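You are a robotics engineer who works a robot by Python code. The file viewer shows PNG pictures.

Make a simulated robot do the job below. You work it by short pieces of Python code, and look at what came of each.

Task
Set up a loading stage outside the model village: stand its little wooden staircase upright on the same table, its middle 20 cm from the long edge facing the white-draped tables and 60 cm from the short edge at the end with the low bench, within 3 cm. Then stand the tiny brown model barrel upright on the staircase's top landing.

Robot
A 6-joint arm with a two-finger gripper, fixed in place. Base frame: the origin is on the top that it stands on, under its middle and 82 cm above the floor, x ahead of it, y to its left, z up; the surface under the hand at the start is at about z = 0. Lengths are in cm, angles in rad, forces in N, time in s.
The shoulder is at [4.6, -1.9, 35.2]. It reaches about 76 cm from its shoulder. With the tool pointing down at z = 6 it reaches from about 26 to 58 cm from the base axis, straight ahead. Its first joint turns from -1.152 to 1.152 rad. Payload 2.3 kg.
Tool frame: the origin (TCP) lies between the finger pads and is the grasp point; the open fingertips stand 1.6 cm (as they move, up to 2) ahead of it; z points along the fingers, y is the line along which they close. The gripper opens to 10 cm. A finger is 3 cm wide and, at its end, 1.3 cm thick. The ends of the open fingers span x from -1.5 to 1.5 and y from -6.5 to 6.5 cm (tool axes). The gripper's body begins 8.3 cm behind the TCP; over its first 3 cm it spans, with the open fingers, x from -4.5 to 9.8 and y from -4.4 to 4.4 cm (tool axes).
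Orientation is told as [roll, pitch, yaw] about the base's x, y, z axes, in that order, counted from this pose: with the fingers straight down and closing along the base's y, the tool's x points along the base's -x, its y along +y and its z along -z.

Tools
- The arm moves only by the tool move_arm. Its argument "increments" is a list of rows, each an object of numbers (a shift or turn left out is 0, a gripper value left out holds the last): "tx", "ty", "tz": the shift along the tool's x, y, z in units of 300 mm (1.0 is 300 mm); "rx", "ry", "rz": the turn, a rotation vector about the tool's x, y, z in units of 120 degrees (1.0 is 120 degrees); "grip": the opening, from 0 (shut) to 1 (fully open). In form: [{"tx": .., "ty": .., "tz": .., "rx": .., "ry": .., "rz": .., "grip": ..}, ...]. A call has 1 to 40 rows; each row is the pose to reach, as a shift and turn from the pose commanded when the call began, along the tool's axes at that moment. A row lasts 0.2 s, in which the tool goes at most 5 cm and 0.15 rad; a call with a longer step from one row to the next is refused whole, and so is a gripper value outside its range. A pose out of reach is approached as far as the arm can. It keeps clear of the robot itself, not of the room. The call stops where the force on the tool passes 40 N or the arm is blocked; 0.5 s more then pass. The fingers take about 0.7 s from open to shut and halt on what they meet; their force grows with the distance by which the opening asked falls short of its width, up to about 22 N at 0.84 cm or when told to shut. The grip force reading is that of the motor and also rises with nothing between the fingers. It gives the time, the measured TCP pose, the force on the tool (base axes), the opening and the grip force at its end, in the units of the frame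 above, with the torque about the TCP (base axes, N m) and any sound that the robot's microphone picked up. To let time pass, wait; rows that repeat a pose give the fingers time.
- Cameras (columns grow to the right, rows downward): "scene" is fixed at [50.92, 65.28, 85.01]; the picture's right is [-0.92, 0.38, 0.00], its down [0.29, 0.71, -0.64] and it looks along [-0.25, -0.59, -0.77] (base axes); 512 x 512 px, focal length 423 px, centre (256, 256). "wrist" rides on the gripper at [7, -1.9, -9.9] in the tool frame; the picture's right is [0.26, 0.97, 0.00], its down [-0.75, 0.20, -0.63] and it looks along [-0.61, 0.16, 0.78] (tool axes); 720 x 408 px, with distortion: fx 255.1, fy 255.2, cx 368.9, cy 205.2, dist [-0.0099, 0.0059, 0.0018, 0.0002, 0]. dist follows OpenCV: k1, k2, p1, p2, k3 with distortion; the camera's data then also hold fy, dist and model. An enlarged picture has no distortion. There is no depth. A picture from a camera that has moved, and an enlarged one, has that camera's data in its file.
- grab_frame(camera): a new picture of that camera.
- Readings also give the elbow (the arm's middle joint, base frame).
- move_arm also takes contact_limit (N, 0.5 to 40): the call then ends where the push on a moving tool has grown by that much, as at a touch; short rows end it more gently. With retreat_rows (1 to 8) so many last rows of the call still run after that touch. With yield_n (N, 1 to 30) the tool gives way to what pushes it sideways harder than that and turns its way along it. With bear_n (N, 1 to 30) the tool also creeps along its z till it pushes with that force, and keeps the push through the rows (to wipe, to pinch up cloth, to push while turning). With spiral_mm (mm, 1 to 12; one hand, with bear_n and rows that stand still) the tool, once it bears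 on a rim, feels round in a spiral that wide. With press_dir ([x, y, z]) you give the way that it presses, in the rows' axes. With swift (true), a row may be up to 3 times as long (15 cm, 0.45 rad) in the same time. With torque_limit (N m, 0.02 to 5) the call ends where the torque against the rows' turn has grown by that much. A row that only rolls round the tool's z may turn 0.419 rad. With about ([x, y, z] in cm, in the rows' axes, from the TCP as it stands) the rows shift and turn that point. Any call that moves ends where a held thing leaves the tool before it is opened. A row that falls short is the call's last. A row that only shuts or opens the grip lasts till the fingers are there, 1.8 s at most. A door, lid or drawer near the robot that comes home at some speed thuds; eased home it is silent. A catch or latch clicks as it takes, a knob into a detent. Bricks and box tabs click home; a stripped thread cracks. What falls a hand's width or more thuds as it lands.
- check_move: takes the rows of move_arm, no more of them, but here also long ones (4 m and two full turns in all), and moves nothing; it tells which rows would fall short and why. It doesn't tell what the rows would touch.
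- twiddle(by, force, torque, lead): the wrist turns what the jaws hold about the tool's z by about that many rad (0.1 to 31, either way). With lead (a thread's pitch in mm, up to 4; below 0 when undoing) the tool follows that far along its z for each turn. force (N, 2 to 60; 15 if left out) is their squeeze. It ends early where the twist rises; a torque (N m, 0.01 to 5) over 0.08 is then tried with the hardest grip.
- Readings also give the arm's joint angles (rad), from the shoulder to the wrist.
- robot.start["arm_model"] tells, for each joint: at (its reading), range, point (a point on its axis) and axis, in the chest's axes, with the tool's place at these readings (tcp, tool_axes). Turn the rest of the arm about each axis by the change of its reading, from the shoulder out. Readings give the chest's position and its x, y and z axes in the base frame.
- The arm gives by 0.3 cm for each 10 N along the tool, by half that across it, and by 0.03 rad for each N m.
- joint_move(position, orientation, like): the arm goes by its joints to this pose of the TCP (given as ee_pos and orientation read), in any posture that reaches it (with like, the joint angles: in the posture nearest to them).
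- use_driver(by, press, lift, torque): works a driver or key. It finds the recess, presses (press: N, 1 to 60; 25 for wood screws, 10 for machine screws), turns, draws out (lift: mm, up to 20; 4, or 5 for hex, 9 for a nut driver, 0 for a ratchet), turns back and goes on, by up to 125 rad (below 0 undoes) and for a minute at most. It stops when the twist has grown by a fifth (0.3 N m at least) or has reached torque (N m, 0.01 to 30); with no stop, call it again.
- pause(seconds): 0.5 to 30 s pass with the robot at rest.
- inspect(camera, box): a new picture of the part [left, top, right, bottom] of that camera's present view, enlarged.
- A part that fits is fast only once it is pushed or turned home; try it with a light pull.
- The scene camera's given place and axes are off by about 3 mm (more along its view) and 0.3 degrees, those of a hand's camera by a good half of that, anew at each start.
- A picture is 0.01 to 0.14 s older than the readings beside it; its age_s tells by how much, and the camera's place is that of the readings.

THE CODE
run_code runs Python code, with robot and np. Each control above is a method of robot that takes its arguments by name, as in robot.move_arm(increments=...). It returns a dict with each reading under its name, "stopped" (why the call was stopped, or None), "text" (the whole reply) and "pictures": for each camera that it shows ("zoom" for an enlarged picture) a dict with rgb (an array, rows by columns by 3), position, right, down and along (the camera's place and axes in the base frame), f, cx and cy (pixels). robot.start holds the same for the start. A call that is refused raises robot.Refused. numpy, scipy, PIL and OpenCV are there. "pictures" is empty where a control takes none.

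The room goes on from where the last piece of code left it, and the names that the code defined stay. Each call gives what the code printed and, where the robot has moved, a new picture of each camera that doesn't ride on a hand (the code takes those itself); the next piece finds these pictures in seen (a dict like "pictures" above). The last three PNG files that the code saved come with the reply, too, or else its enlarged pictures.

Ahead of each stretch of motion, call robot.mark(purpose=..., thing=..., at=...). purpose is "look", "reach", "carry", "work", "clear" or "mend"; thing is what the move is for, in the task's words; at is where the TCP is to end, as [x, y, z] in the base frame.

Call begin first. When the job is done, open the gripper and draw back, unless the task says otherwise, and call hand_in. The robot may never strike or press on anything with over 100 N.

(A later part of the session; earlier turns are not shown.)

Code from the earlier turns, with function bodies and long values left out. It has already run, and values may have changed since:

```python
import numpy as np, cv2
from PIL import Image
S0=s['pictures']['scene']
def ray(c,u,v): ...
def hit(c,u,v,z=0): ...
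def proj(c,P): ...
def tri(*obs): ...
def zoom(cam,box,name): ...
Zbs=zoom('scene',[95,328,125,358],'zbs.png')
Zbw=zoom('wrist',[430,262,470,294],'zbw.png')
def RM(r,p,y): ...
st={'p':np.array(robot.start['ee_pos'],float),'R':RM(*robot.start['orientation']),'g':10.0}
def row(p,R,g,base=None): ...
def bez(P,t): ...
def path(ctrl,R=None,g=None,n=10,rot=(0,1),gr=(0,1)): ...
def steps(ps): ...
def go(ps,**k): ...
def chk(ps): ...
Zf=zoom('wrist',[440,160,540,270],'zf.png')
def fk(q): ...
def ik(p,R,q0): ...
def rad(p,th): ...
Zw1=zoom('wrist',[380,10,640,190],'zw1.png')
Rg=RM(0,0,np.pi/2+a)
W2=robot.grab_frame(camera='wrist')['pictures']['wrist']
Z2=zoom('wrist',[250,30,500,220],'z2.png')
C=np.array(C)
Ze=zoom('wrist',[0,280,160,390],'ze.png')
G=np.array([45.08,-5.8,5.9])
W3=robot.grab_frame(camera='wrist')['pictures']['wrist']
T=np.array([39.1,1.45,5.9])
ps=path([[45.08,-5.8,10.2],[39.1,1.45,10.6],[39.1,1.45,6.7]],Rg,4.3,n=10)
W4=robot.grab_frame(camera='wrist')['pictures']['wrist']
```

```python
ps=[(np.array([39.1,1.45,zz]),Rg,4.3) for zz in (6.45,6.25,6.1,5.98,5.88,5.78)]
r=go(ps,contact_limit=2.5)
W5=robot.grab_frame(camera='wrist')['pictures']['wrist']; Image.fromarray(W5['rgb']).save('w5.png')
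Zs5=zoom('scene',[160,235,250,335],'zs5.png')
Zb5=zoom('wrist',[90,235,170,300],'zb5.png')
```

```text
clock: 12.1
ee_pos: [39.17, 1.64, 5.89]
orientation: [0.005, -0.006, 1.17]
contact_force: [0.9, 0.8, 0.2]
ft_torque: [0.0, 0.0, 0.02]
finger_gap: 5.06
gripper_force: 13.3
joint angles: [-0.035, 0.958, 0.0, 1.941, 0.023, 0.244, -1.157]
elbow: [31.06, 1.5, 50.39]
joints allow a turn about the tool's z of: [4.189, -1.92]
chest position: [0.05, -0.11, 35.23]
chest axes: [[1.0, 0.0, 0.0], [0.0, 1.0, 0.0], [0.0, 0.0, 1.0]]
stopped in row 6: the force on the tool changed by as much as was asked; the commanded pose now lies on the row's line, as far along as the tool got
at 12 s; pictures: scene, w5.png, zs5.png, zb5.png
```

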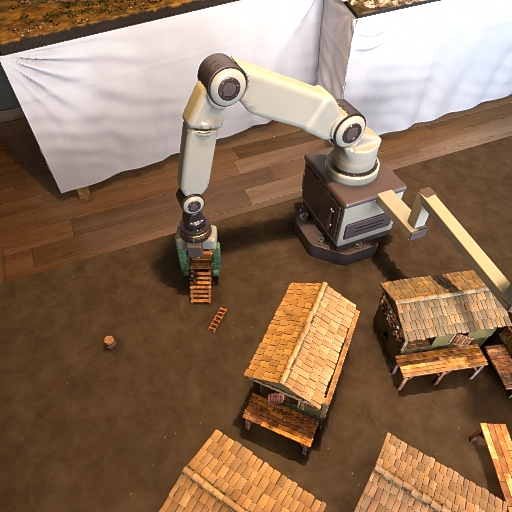

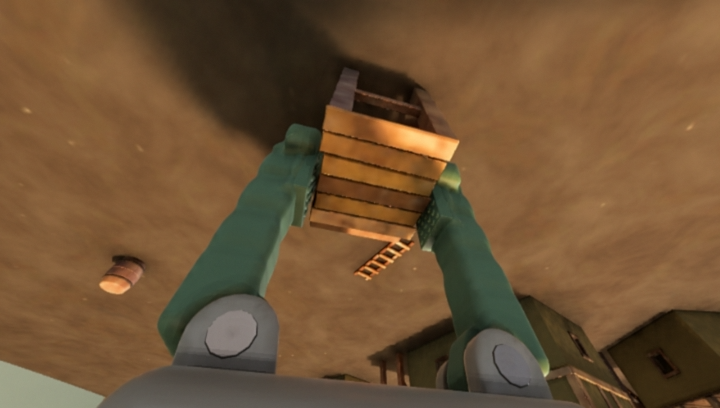

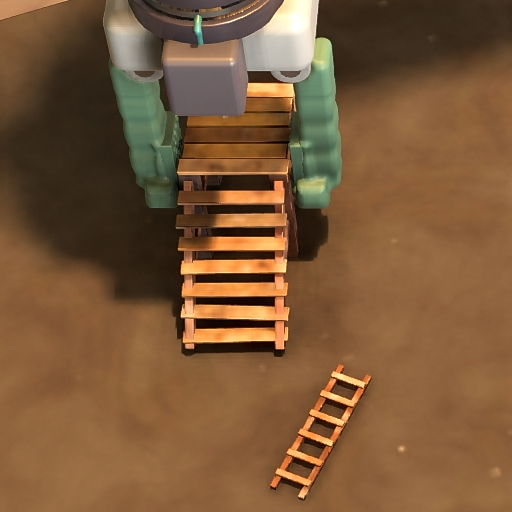

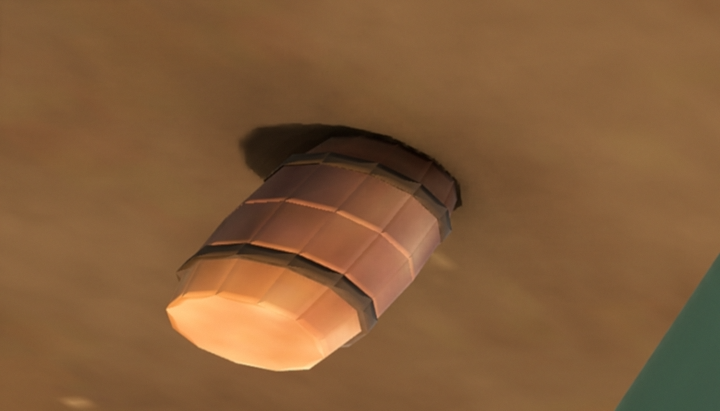

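```python
st.update(p=np.array([39.1,1.45,5.87]),R=Rg,g=4.3)
f1,f2=hit(Zs5,280,352),hit(Zs5,190,351); b1,b2=hit(W5,344,68),hit(W5,425,89)
print(f1,f2,b1,b2,(f1+f2+b1+b2)/4)
print('short edge',hit(W5,0,361),hit(W5,100,394),hit(Ze,0,65),hit(Ze,500,331))
print('barrel top',*tri((Zbs,236,199),(Zbw,364,267),(Zb5,246,331)))
print(*tri((Zbw,364,267),(Zb5,246,331)))
for zz in (2.4,2.6,2.8): print(zz,hit(Zbs,236,199,zz),hit(Zbw,364,267,zz),hit(Zb5,246,331,zz))
d=np.linalg.norm(np.array([63.2,10.9,1.4])-Zbs['position']); print('dia',200/Zbs['f']*d, 'top',143/Zbs['f']*d)
```

```text
[39.47  8.92  0.  ] [43.34  7.24  0.  ] [39.89 -2.83  0.  ] [35.44 -1.08  0.  ] [39.54  3.06  0.  ]
short edge [100.39  29.44  -0.  ] [99.7  47.34  0.  ] [100.25  12.49   0.  ] [100.37  39.84   0.  ]
barrel top [63.29 10.88  2.81] [array([-20.2,  -9.9]), array([ 6.9, -6.1]), array([16.3, -2.3])]
[63.28 10.72  2.95] [array([-0.1, -0. ]), array([0.4, 0.1])]
2.4 [63.13 10.86  2.4 ] [63.99 11.22  2.4 ] [64.37 11.42  2.4 ]
2.6 [63.11 11.    2.6 ] [63.73 11.04  2.6 ] [63.98 11.16  2.6 ]
2.8 [63.08 11.13  2.8 ] [63.48 10.86  2.8 ] [63.58 10.91  2.8 ]
dia 2.96676846541802 top 2.1212394527738847
at 12 s; pictures: none, as the robot has not moved
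```

```python
def tool_hit(c,u,v,y,p,R):
    o,d=ray(c,u,v); o=R.T@(o-p); d=R.T@d; return o+d*(y-o[1])/d[1]
p0=np.array(robot.start['ee_pos']); 
for uv in [(301,123),(309,241),(222,361),(219,215)]: print('pad',tool_hit(Zf,*uv,5,p0,RM(0,0,-0.002)))
B=np.array([63.25,10.85,0]); az=np.arctan2(B[1]+0.11,B[0]-0.05); th=21
Rb=RM(0,-np.radians(th),az); zt=Rb[:,2]
GB=np.array([B[0],B[1],1.6])-1.25*zt; PRE=GB-5*zt; print(GB,PRE)
p=st['p'].copy()
robot.mark(purpose='clear',thing='little wooden staircase',at=[39.1,1.45,10.5])
ps=[(p,Rg,5.4),(p,Rg,6.5),(p+[0,0,0.3],Rg,7.2),(p+[0,0,1.4],Rg,7.2),(p+[0,0,3.0],Rg,7.2),(p+[0,0,4.6],Rg,7.2)]
r=go(ps)
robot.mark(purpose='reach',thing='tiny brown model barrel',at=list(map(float,GB)))
ps=path([[41,2,14.5],[56,9,15],PRE],Rb,6,n=13,rot=(0.05,1))
print(steps(ps)); chk(ps)
q=np.array(r['joint angles'])
for P_,R_,_ in ps:
    q,e=ik(P_,R_,q); print(P_,q)
```

```text
pad [1.3  5.   0.28]
pad [ 0.56  5.   -1.2 ]
pad [-1.77  5.   -1.22]
pad [-0.78  5.    0.73]
[62.81 10.77  2.77] [61.04 10.47  7.43]
clock: 14.2
ee_pos: [39.04, 1.52, 10.36]
orientation: [0.003, 0.002, 1.17]
contact_force: [0.3, 0.0, -0.4]
ft_torque: [-0.03, -0.02, 0.01]
finger_gap: 7.14
gripper_force: 0.0
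joint angles: [-0.042, 0.812, 0.0, 1.988, -0.007, 0.346, -1.121]
elbow: [28.38, 1.47, 53.88]
joints allow a turn about the tool's z of: [4.014, -1.92]
chest position: [0.05, -0.11, 35.23]
chest axes: [[1.0, 0.0, 0.0], [0.0, 1.0, 0.0], [0.0, 0.0, 1.0]]
(np.float64(3.08325596254711), 0.11304281787047797)
every row is in reach
[39.37  1.54 10.91] [-0.04  0.8   0.    1.97  0.01  0.36 -1.12]
[39.98  1.77 11.52] [-0.04  0.79 -0.    1.96  0.04  0.37 -1.1 ]
[41.07  2.22 12.19] [-0.04  0.78 -0.    1.93  0.07  0.39 -1.06]
[42.71  2.93 12.79] [-0.05  0.78 -0.    1.88  0.1   0.41 -1.  ]
[44.9   3.87 13.21] [-0.06  0.8  -0.    1.81  0.12  0.43 -0.91]
[47.5   5.01 13.35] [-0.08  0.84 -0.    1.71  0.13  0.45 -0.8 ]
[50.31  6.23 13.16] [-0.1   0.9  -0.    1.59  0.13  0.47 -0.67]
[53.1   7.42 12.6 ] [-0.12  0.96 -0.    1.46  0.12  0.49 -0.53]
[55.64  8.47 11.72] [-0.14  1.04 -0.    1.34  0.1   0.5  -0.39]
[57.75  9.31 10.6 ] [-0.15  1.12 -0.    1.22  0.07  0.5  -0.26]
[59.35  9.91  9.38] [-0.16  1.19 -0.    1.12  0.04  0.5  -0.15]
[60.43 10.28  8.26] [-0.17  1.24 -0.    1.05  0.02  0.5  -0.06]
[61.04 10.47  7.43] [-0.17  1.28  0.    1.01 -0.    0.49  0.  ]
at 14 s; pictures: scene
```

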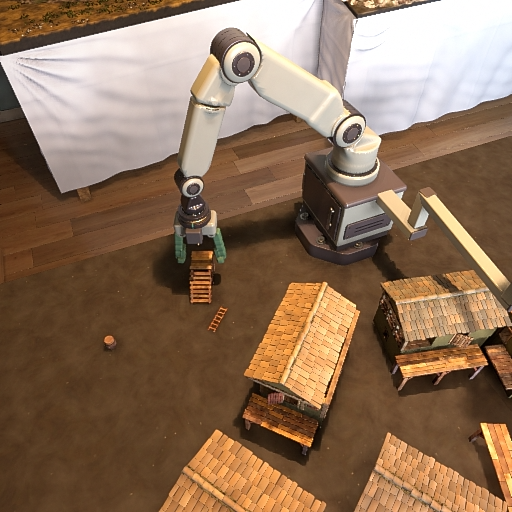

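```python
W6=robot.grab_frame(camera='wrist')['pictures']['wrist']
Z6=zoom('wrist',[250,30,500,220],'z6.png')
r=go(ps)
W7=robot.grab_frame(camera='wrist')['pictures']['wrist']; Image.fromarray(W7['rgb']).save('w7.png')
Z7=zoom('wrist',[270,50,480,230],'z7.png')
print(proj(Z7,[63.25,10.85,2.95]),proj(Z7,[63.25,10.85,0]))
```

```text
clock: 17.3
ee_pos: [61.0, 10.66, 7.31]
orientation: [-0.002, -0.364, 0.17]
contact_force: [0.2, 0.5, -0.5]
ft_torque: [0.01, 0.04, 0.01]
finger_gap: 6.05
gripper_force: 0.0
joint angles: [-0.175, 1.285, 0.0, 0.993, -0.007, 0.499, 0.01]
elbow: [33.71, 6.12, 41.06]
joints allow a turn about the tool's z of: [2.967, -2.967]
chest position: [0.05, -0.11, 35.23]
chest axes: [[1.0, 0.0, 0.0], [0.0, 1.0, 0.0], [0.0, 0.0, 1.0]]
[338.15 235.75] [348.06 163.33]
at 17 s; pictures: scene, z6.png, w7.png, z7.png
```

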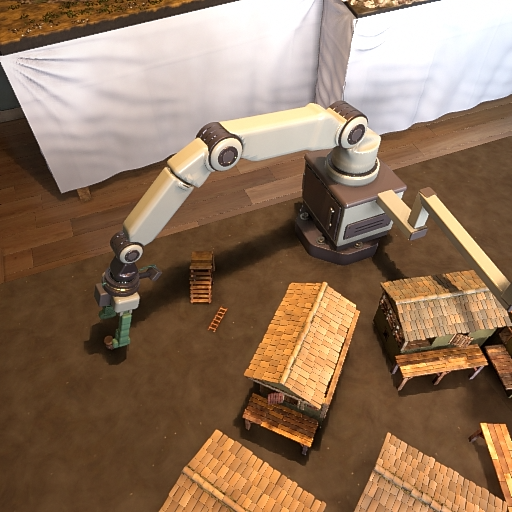

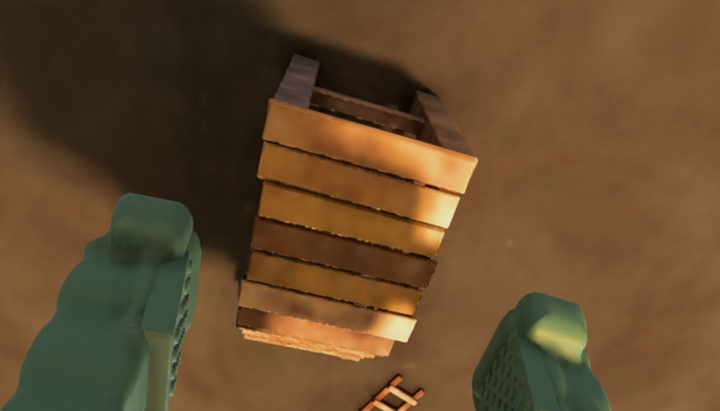

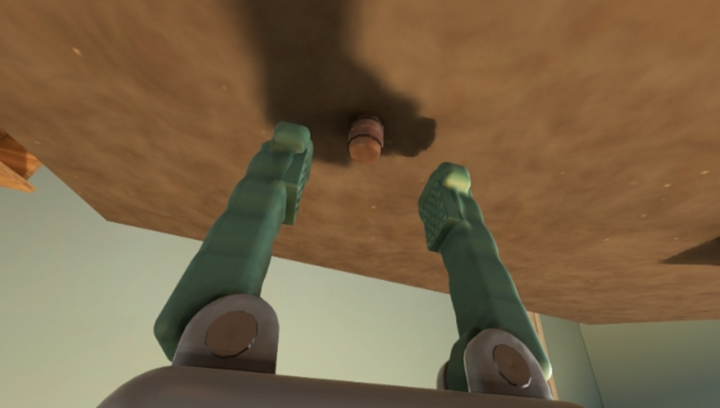

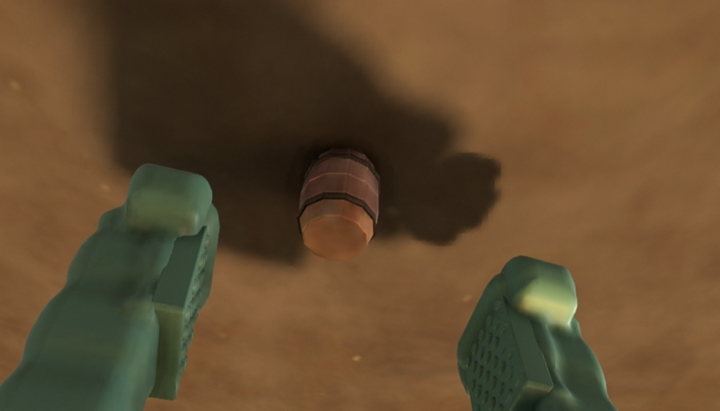

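```python
P,e=tri((Z7,335,237),(Zbw,364,267),(Zb5,246,331)); print(P,e,hit(Z7,335,237,2.95))
print('corner',hit(W7,106,220),hit(W7,45,166),hit(W7,350,275),hit(W7,590,324))
off=np.array(r['ee_pos'])-st['p']; print('off',off)
Bt=hit(Z7,335,237,2.95)*0.5+P*0.5
GB=np.array([Bt[0]-0.05,Bt[1],2.72])-off*np.array([1,0.8,1])
Rb=RM(0,-np.radians(th),az)
ps=path([GB+[-0.9,-0.15,2.4],GB],Rb,5.2,n=6)
r=go(ps,contact_limit=6)
W8=robot.grab_frame(camera='wrist')['pictures']['wrist']
Z8=zoom('wrist',[270,90,480,270],'z8.png')
```

```text
[63.43 10.81  2.87] [array([-0.1, -0.2]), array([0.2, 1.3]), array([ 1.5, -0.5])] [63.34 10.79  2.95]
corner [ 99.97 -17.19   0.  ] [ 85.19 -17.18   0.  ] [101.61  23.43   0.  ] [99.21 95.57  0.  ]
off [-0.04  0.19 -0.12]
clock: 19.7
ee_pos: [63.21, 10.76, 2.91]
orientation: [-0.002, -0.36, 0.172]
contact_force: [0.0, 0.0, 0.3]
ft_torque: [0.01, 0.0, -0.01]
finger_gap: 5.21
gripper_force: 0.0
joint angles: [-0.169, 1.529, 0.0, 0.614, -0.003, 0.637, 0.002]
elbow: [33.92, 5.7, 33.97]
joints allow a turn about the tool's z of: [2.967, -2.967]
chest position: [0.05, -0.11, 35.23]
chest axes: [[1.0, 0.0, 0.0], [0.0, 1.0, 0.0], [0.0, 0.0, 1.0]]
at 20 s; pictures: scene, z8.png
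```

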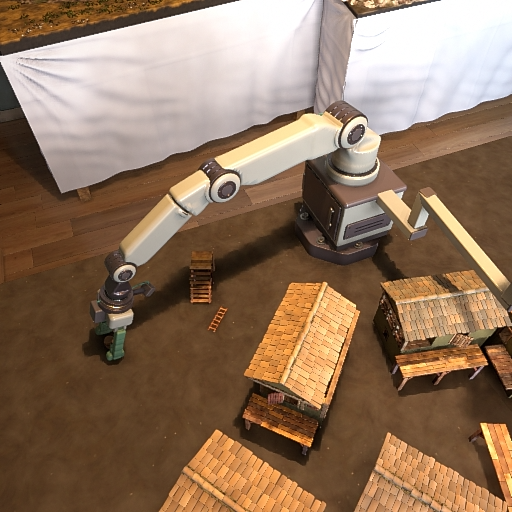

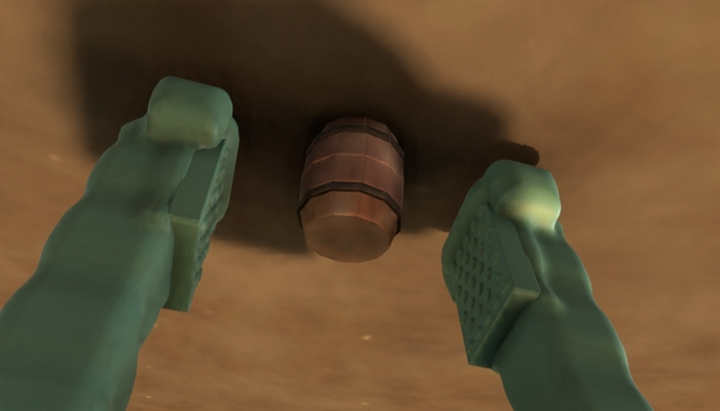

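```python
print(hit(Z8,347,238,2.9))
G2=st['p']+[0.1,0.02,-0.2]
ps=[(G2,Rb,4.3),(G2,Rb,3.4),(G2,Rb,2.7),(G2,Rb,2.0),(G2,Rb,2.0)]
r=go(ps); rg=r
W9=robot.grab_frame(camera='wrist')['pictures']['wrist']
Z9=zoom('wrist',[270,90,480,270],'z9.png')
Zs9=zoom('scene',[85,315,145,375],'zs9.png')
```

```text
[63.43 10.86  2.9 ]
clock: 21.5
ee_pos: [63.43, 10.85, 2.71]
orientation: [0.003, -0.364, 0.169]
contact_force: [-1.0, -0.9, -0.3]
mean force: [0.07, -0.17, -0.18]
ft_torque: [0.0, 0.02, 0.01]
finger_gap: 2.42
gripper_force: 6.3
joint angles: [-0.168, 1.546, 0.0, 0.588, 0.005, 0.642, -0.007]
elbow: [34.03, 5.69, 33.18]
joints allow a turn about the tool's z of: [2.967, -2.967]
chest position: [0.05, -0.11, 35.23]
chest axes: [[1.0, 0.0, 0.0], [0.0, 1.0, 0.0], [0.0, 0.0, 1.0]]
at 22 s; pictures: scene, z9.png, zs9.png
```

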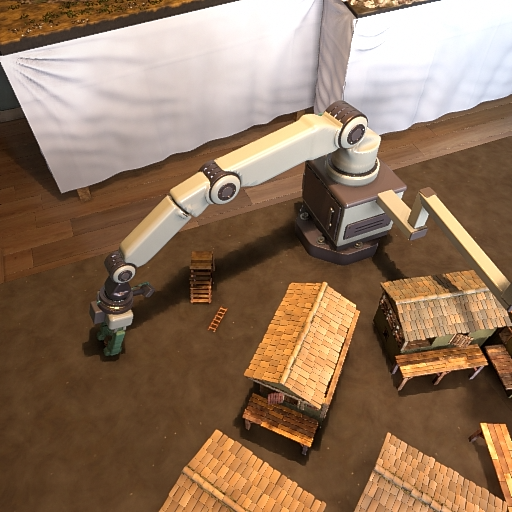

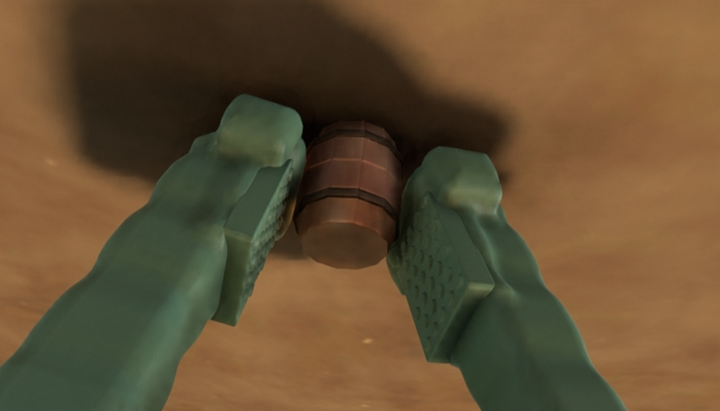

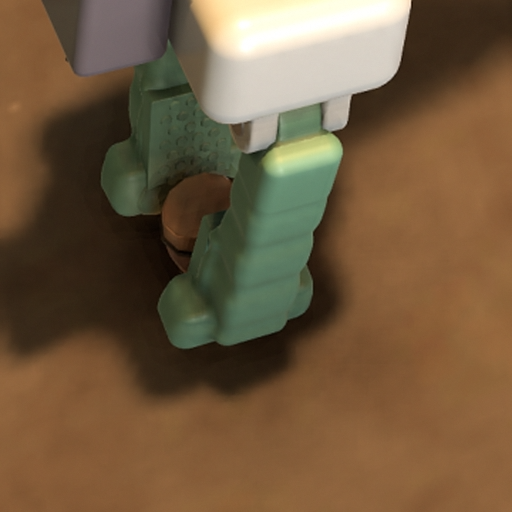

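```python
LC=np.array([hit(Z6,*uv,6.85) for uv in [(270,99),(478,158),(408,342),(238,307)]]); print(LC,LC.mean(0))
Zs10=zoom('scene',[170,240,240,310],'zs10.png')
L=LC.mean(0)
def rad2(p): return RM(0,-np.radians(th),np.arctan2(p[1]+0.11,p[0]-0.05)+(az-np.arctan2(G2[1]+0.11,G2[0]-0.05)))
E=np.array([L[0],L[1]-0.15,10.9])
ps=path([G2+[-0.5,-0.1,9],[56,7,14],[E[0]+1,E[1],16],E],Rb,2.0,n=18)
ps=[(p_,rad2(p_),g_) for p_,_,g_ in ps]
print(steps(ps)); chk(ps)
q=np.array(r['joint angles'])
for P_,R_,_ in ps:
    q,e=ik(P_,R_,q); print(P_,q)
```

```text
[[39.98 -3.01  6.85]
 [35.37 -1.06  6.85]
 [37.4   4.03  6.85]
 [42.11  2.13  6.85]] [38.72  0.52  6.85]
(np.float64(2.953828298619731), 0.018006867374540686)
every row is in reach
[63.4  10.65  3.53] [-0.17  1.51 -0.    0.63  0.    0.63 -0.01]
[63.21 10.57  4.7 ] [-0.17  1.46  0.    0.71  0.    0.61 -0.01]
[62.81 10.39  6.05] [-0.17  1.39  0.    0.8   0.    0.59 -0.01]
[62.14 10.09  7.47] [-0.16  1.32  0.    0.91  0.    0.55 -0.01]
[61.1   9.61  8.87] [-0.16  1.24  0.    1.03  0.    0.5  -0.01]
[59.67  8.96 10.17] [-0.15  1.15  0.    1.17  0.    0.45 -0.01]
[57.81  8.13 11.31] [-0.14  1.07  0.    1.33  0.    0.38 -0.01]
[55.58  7.14 12.27] [-0.13  0.98  0.    1.48  0.    0.31 -0.01]
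[53.06  6.05 13.01] [-0.11  0.9   0.    1.64  0.01  0.23 -0.01]
[50.38  4.91 13.51] [-0.1   0.83  0.    1.79  0.01  0.15 -0.01]
[47.71  3.79 13.77] [-0.08  0.77 -0.    1.93  0.02  0.07 -0.03]
[45.22  2.77 13.79] [-0.06  0.73 -0.    2.06 -0.1  -0.01  0.1 ]
[43.05  1.9  13.58] [-0.05  0.71  0.    2.16 -0.02 -0.09  0.01]
[41.31  1.24 13.17] [-0.03  0.7   0.    2.24 -0.01 -0.16  0.01]
[40.07  0.78 12.62] [-0.02  0.71  0.    2.29 -0.01 -0.22  0.  ]
[39.28  0.51 11.99] [-0.01  0.72  0.    2.32 -0.01 -0.27  0.  ]
[38.87  0.4  11.39] [-0.01  0.74  0.    2.33 -0.01 -0.3   0.  ]
[38.72  0.37 10.9 ] [-0.01  0.76  0.    2.34 -0.   -0.32  0.  ]
at 22 s; pictures: scene, zs10.png
```

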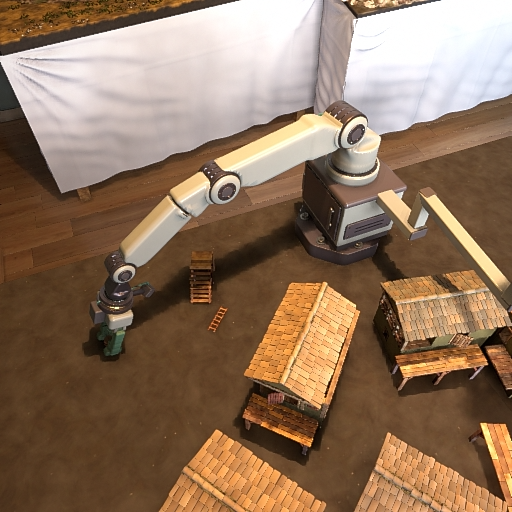

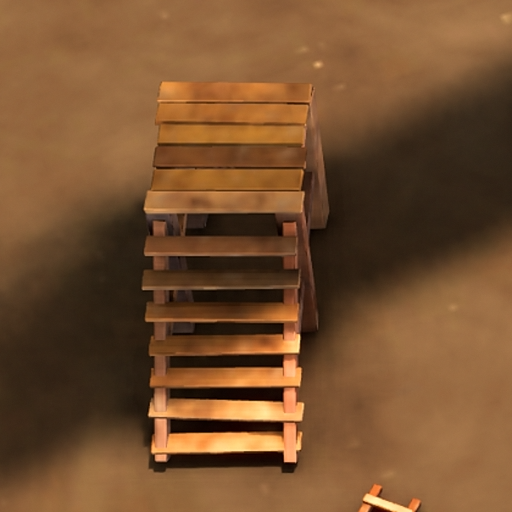

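```python
robot.mark(purpose='carry',thing='tiny brown model barrel',at=[float(L[0]),float(L[1]),9.55])
r=go(ps)
W11=robot.grab_frame(camera='wrist')['pictures']['wrist']
Z11=zoom('wrist',[270,90,480,270],'z11.png')
Image.fromarray(W11['rgb']).save('w11.png')
Zs11=zoom('scene',[170,225,240,295],'zs11.png')
```

```text
clock: 25.6
ee_pos: [38.7, 0.36, 11.02]
orientation: [-0.002, -0.358, 0.015]
contact_force: [0.4, 0.7, -0.1]
ft_torque: [-0.01, -0.04, 0.0]
finger_gap: 2.42
gripper_force: 6.2
joint angles: [-0.012, 0.754, 0.0, 2.334, -0.003, -0.307, 0.0]
elbow: [27.23, 0.13, 55.25]
joints allow a turn about the tool's z of: [2.967, -2.967]
chest position: [0.05, -0.11, 35.23]
chest axes: [[1.0, 0.0, 0.0], [0.0, 1.0, 0.0], [0.0, 0.0, 1.0]]
at 26 s; pictures: scene, z11.png, w11.png, zs11.png
```

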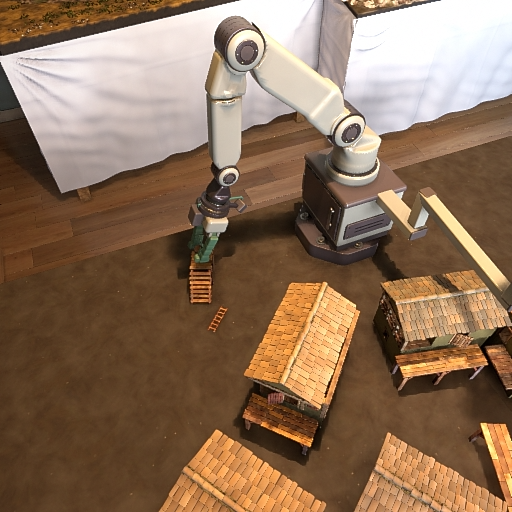

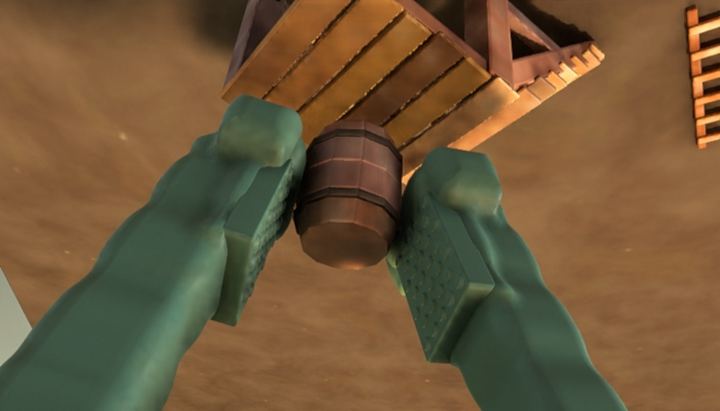

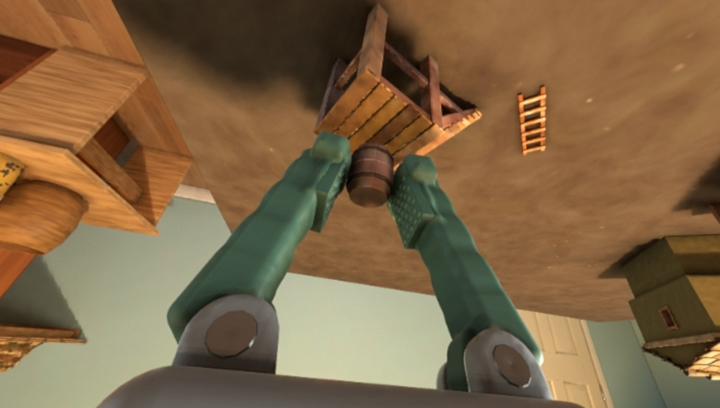

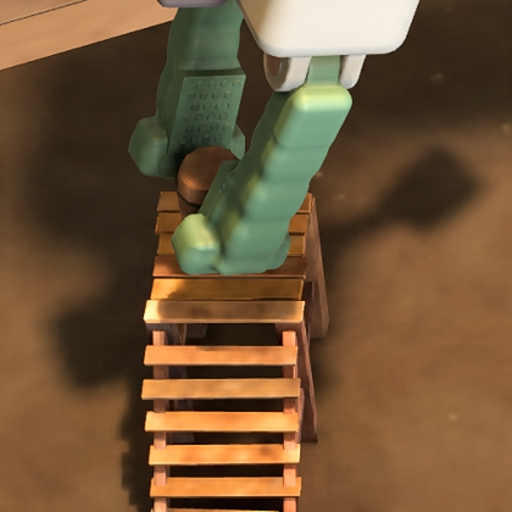

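```python
print(tri((Z11,222,97),(Z6,270,99)),tri((Z11,520,96),(Z6,408,342)))
Rl=st['R']; xy=np.array([E[0]+0.02,E[1]+0.08])
ps=[(np.array([*xy,zz]),Rl,2.0) for zz in (10.5,10.15,9.9,9.75,9.63,9.53,9.44,9.36,9.28,9.2)]
r=go(ps,contact_limit=1.8)
W12=robot.grab_frame(camera='wrist')['pictures']['wrist']
Z12=zoom('wrist',[270,90,480,270],'z12.png')
Zs12=zoom('scene',[170,225,240,295],'zs12.png')
```

```text
(array([40.01, -2.96,  6.81]), [array([-1.7, -1.3]), array([-0.4,  2.5])]) (array([37.41,  4.03,  6.91]), [array([-0.7, -0.9]), array([-0.1,  0.8])])
clock: 27.6
ee_pos: [38.58, 0.5, 9.37]
orientation: [-0.004, -0.367, 0.016]
contact_force: [0.3, -0.2, 1.4]
ft_torque: [0.0, 0.0, 0.02]
finger_gap: 2.42
gripper_force: 6.5
joint angles: [-0.017, 0.815, 0.0, 2.325, 0.012, -0.367, -0.01]
elbow: [28.3, 0.5, 53.59]
joints allow a turn about the tool's z of: [2.967, -2.967]
chest position: [0.05, -0.11, 35.23]
chest axes: [[1.0, 0.0, 0.0], [0.0, 1.0, 0.0], [0.0, 0.0, 1.0]]
stopped in row 8: the force on the tool changed by as much as was asked; the commanded pose now lies on the row's line, as far along as the tool got
at 28 s; pictures: scene, z12.png, zs12.png
```

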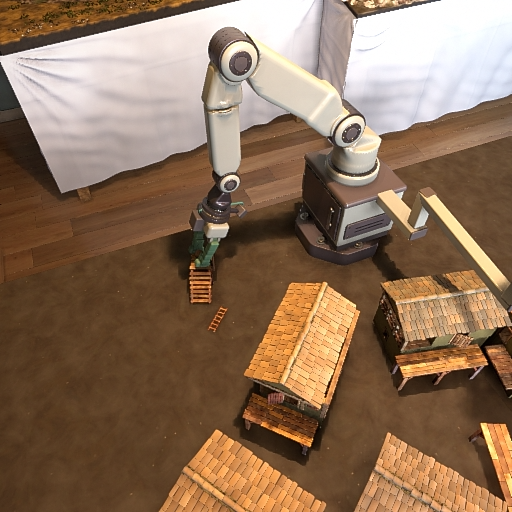

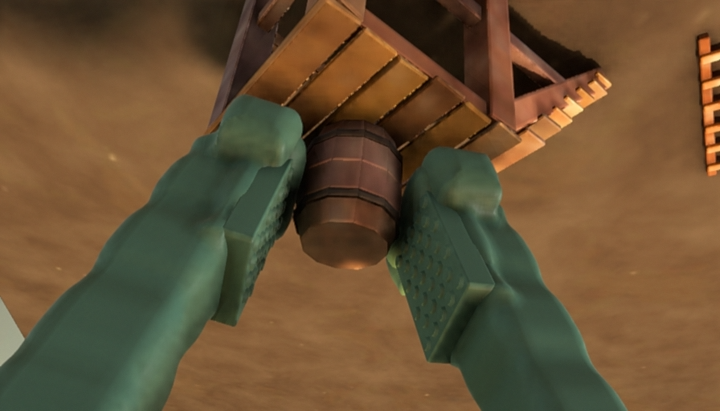

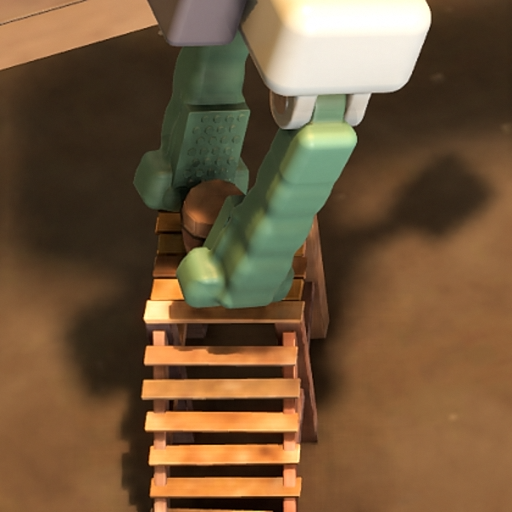

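```python
st.update(p=np.array([*xy,9.4]),R=Rl,g=2.0)
p=st['p'].copy(); END=p+np.array([-1.8,-0.02,7.5])
robot.mark(purpose='clear',thing='tiny brown model barrel',at=list(map(float,END)))
ps=[(p,Rl,2.5),(p,Rl,3.0),(p,Rl,3.7),(p,Rl,4.5)]+[(p+(END-p)*u,Rl,g_) for u,g_ in ((0.04,5.2),(0.15,5.8),(0.33,6.4),(0.55,7.2),(0.76,8),(0.92,8.5),(1,8.5))]
c=robot.check_move(increments=[row(*q_) for q_ in ps])['text']; print(c)
if 'every row is in reach' in c:
    r=go(ps)
    W13=robot.grab_frame(camera='wrist')['pictures']['wrist']
    Image.fromarray(W13['rgb']).save('w13.png')
    Z13=zoom('wrist',[280,20,490,180],'z13.png')
    Zs13=zoom('scene',[165,235,240,310],'zs13.png')
```

```text
every row is in reach
clock: 30.3
ee_pos: [37.01, 0.42, 17.02]
orientation: [-0.002, -0.365, 0.016]
contact_force: [0.2, 0.5, -0.1]
ft_torque: [-0.02, 0.02, 0.02]
finger_gap: 8.46
gripper_force: 0.0
joint angles: [-0.01, 0.499, 0.0, 2.423, -0.002, -0.145, -0.003]
elbow: [21.44, 0.3, 59.99]
joints allow a turn about the tool's z of: [2.967, -2.967]
chest position: [0.05, -0.11, 35.23]
chest axes: [[1.0, 0.0, 0.0], [0.0, 1.0, 0.0], [0.0, 0.0, 1.0]]
at 30 s; pictures: scene, w13.png, z13.png, zs13.png
```

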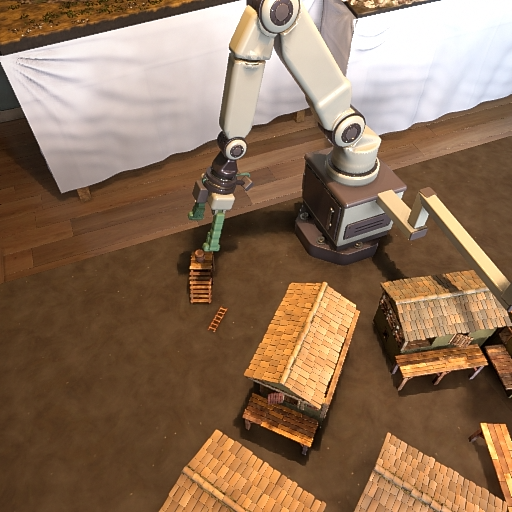

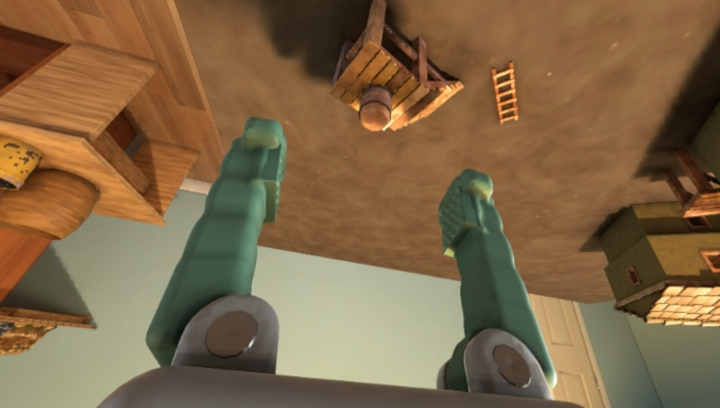

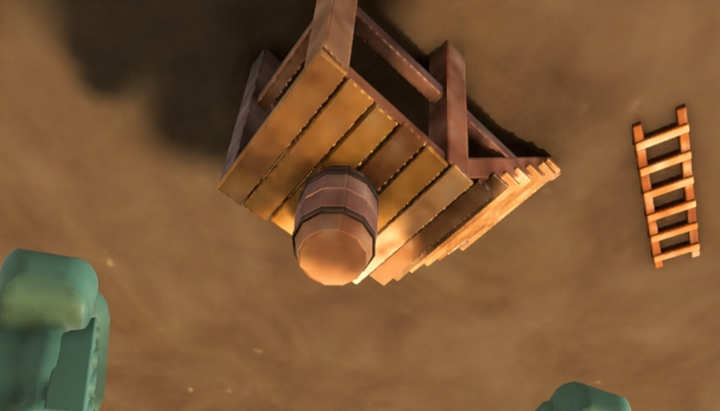

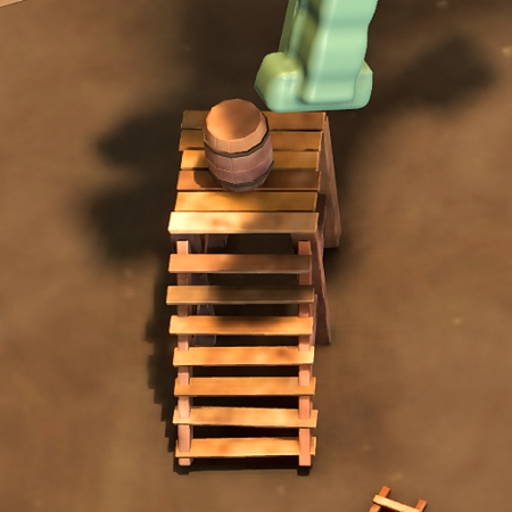

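```python
print('barrel top',*tri((Z13,332,258),(Zs13,235,119)))
F=np.array([hit(Zs13,305,468),hit(Zs13,183,467),hit(Zs13,340,246)]); print(F)
print('scene middle',(F[1]+F[2])/2)
LCs=np.array([hit(Zs13,*uv,6.75) for uv in [(183,111),(325,113),(318,233),(168,233)]]); print('landing',LCs.mean(0))
print('wrist feet',hit(Z13,265,49),hit(Z13,551,160),(hit(Z13,265,49)+hit(Z13,551,160))/2)
print('edges wrist',hit(W13,175,0),hit(W13,205,90),hit(W13,300,252),hit(W13,560,298))
print('ladder',hit(Z13,637,124),hit(Z13,681,105),hit(Z13,659,267),hit(Z13,696,256))
S=robot.grab_frame(camera='scene')['pictures']['scene']
Image.fromarray(np.hstack([S0['rgb'],S['rgb']])).save('cmp.png')
```

```text
barrel top [38.58  0.64  9.81] [array([ 8.1, -6. ]), array([-6.7, -4.1])]
[[39.45  8.86  0.  ]
 [43.39  7.17  0.  ]
 [35.09 -0.03 -0.  ]]
scene middle [39.24  3.57 -0.  ]
landing [38.23  0.79  6.75]
wrist feet [39.3  -2.66 -0.  ] [39.85  8.66  0.  ] [39.58  3.   -0.  ]
edges wrist [ 40.7  -17.14   0.  ] [ 49.48 -17.15   0.  ] [99.63 -5.07  0.  ] [99.37 84.19  0.  ]
ladder [37.68 10.76  0.  ] [36.65 11.73 -0.  ] [42.81 15.78  0.  ] [41.8  16.81  0.  ]
at 30 s; pictures: cmp.png
```

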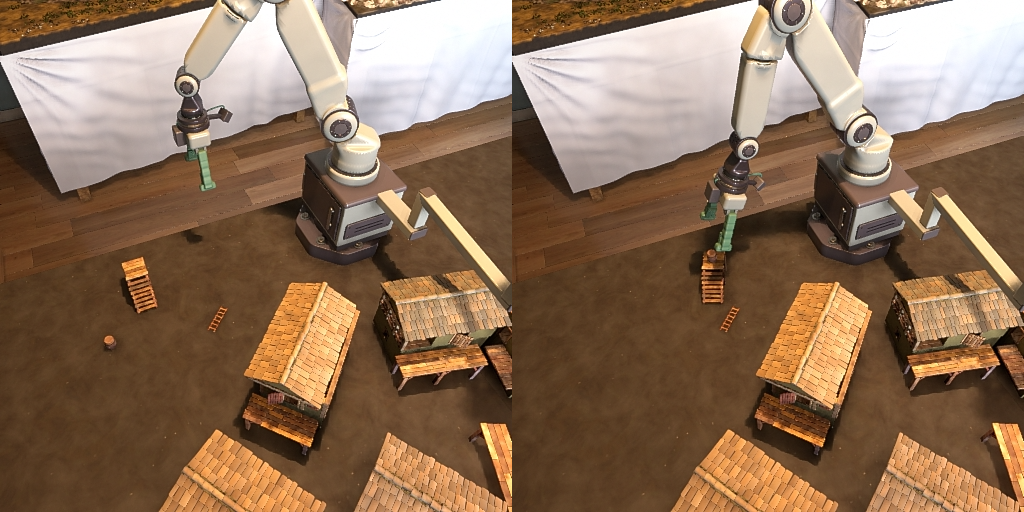

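Request:
hand_in()

```text
Handed in.
```

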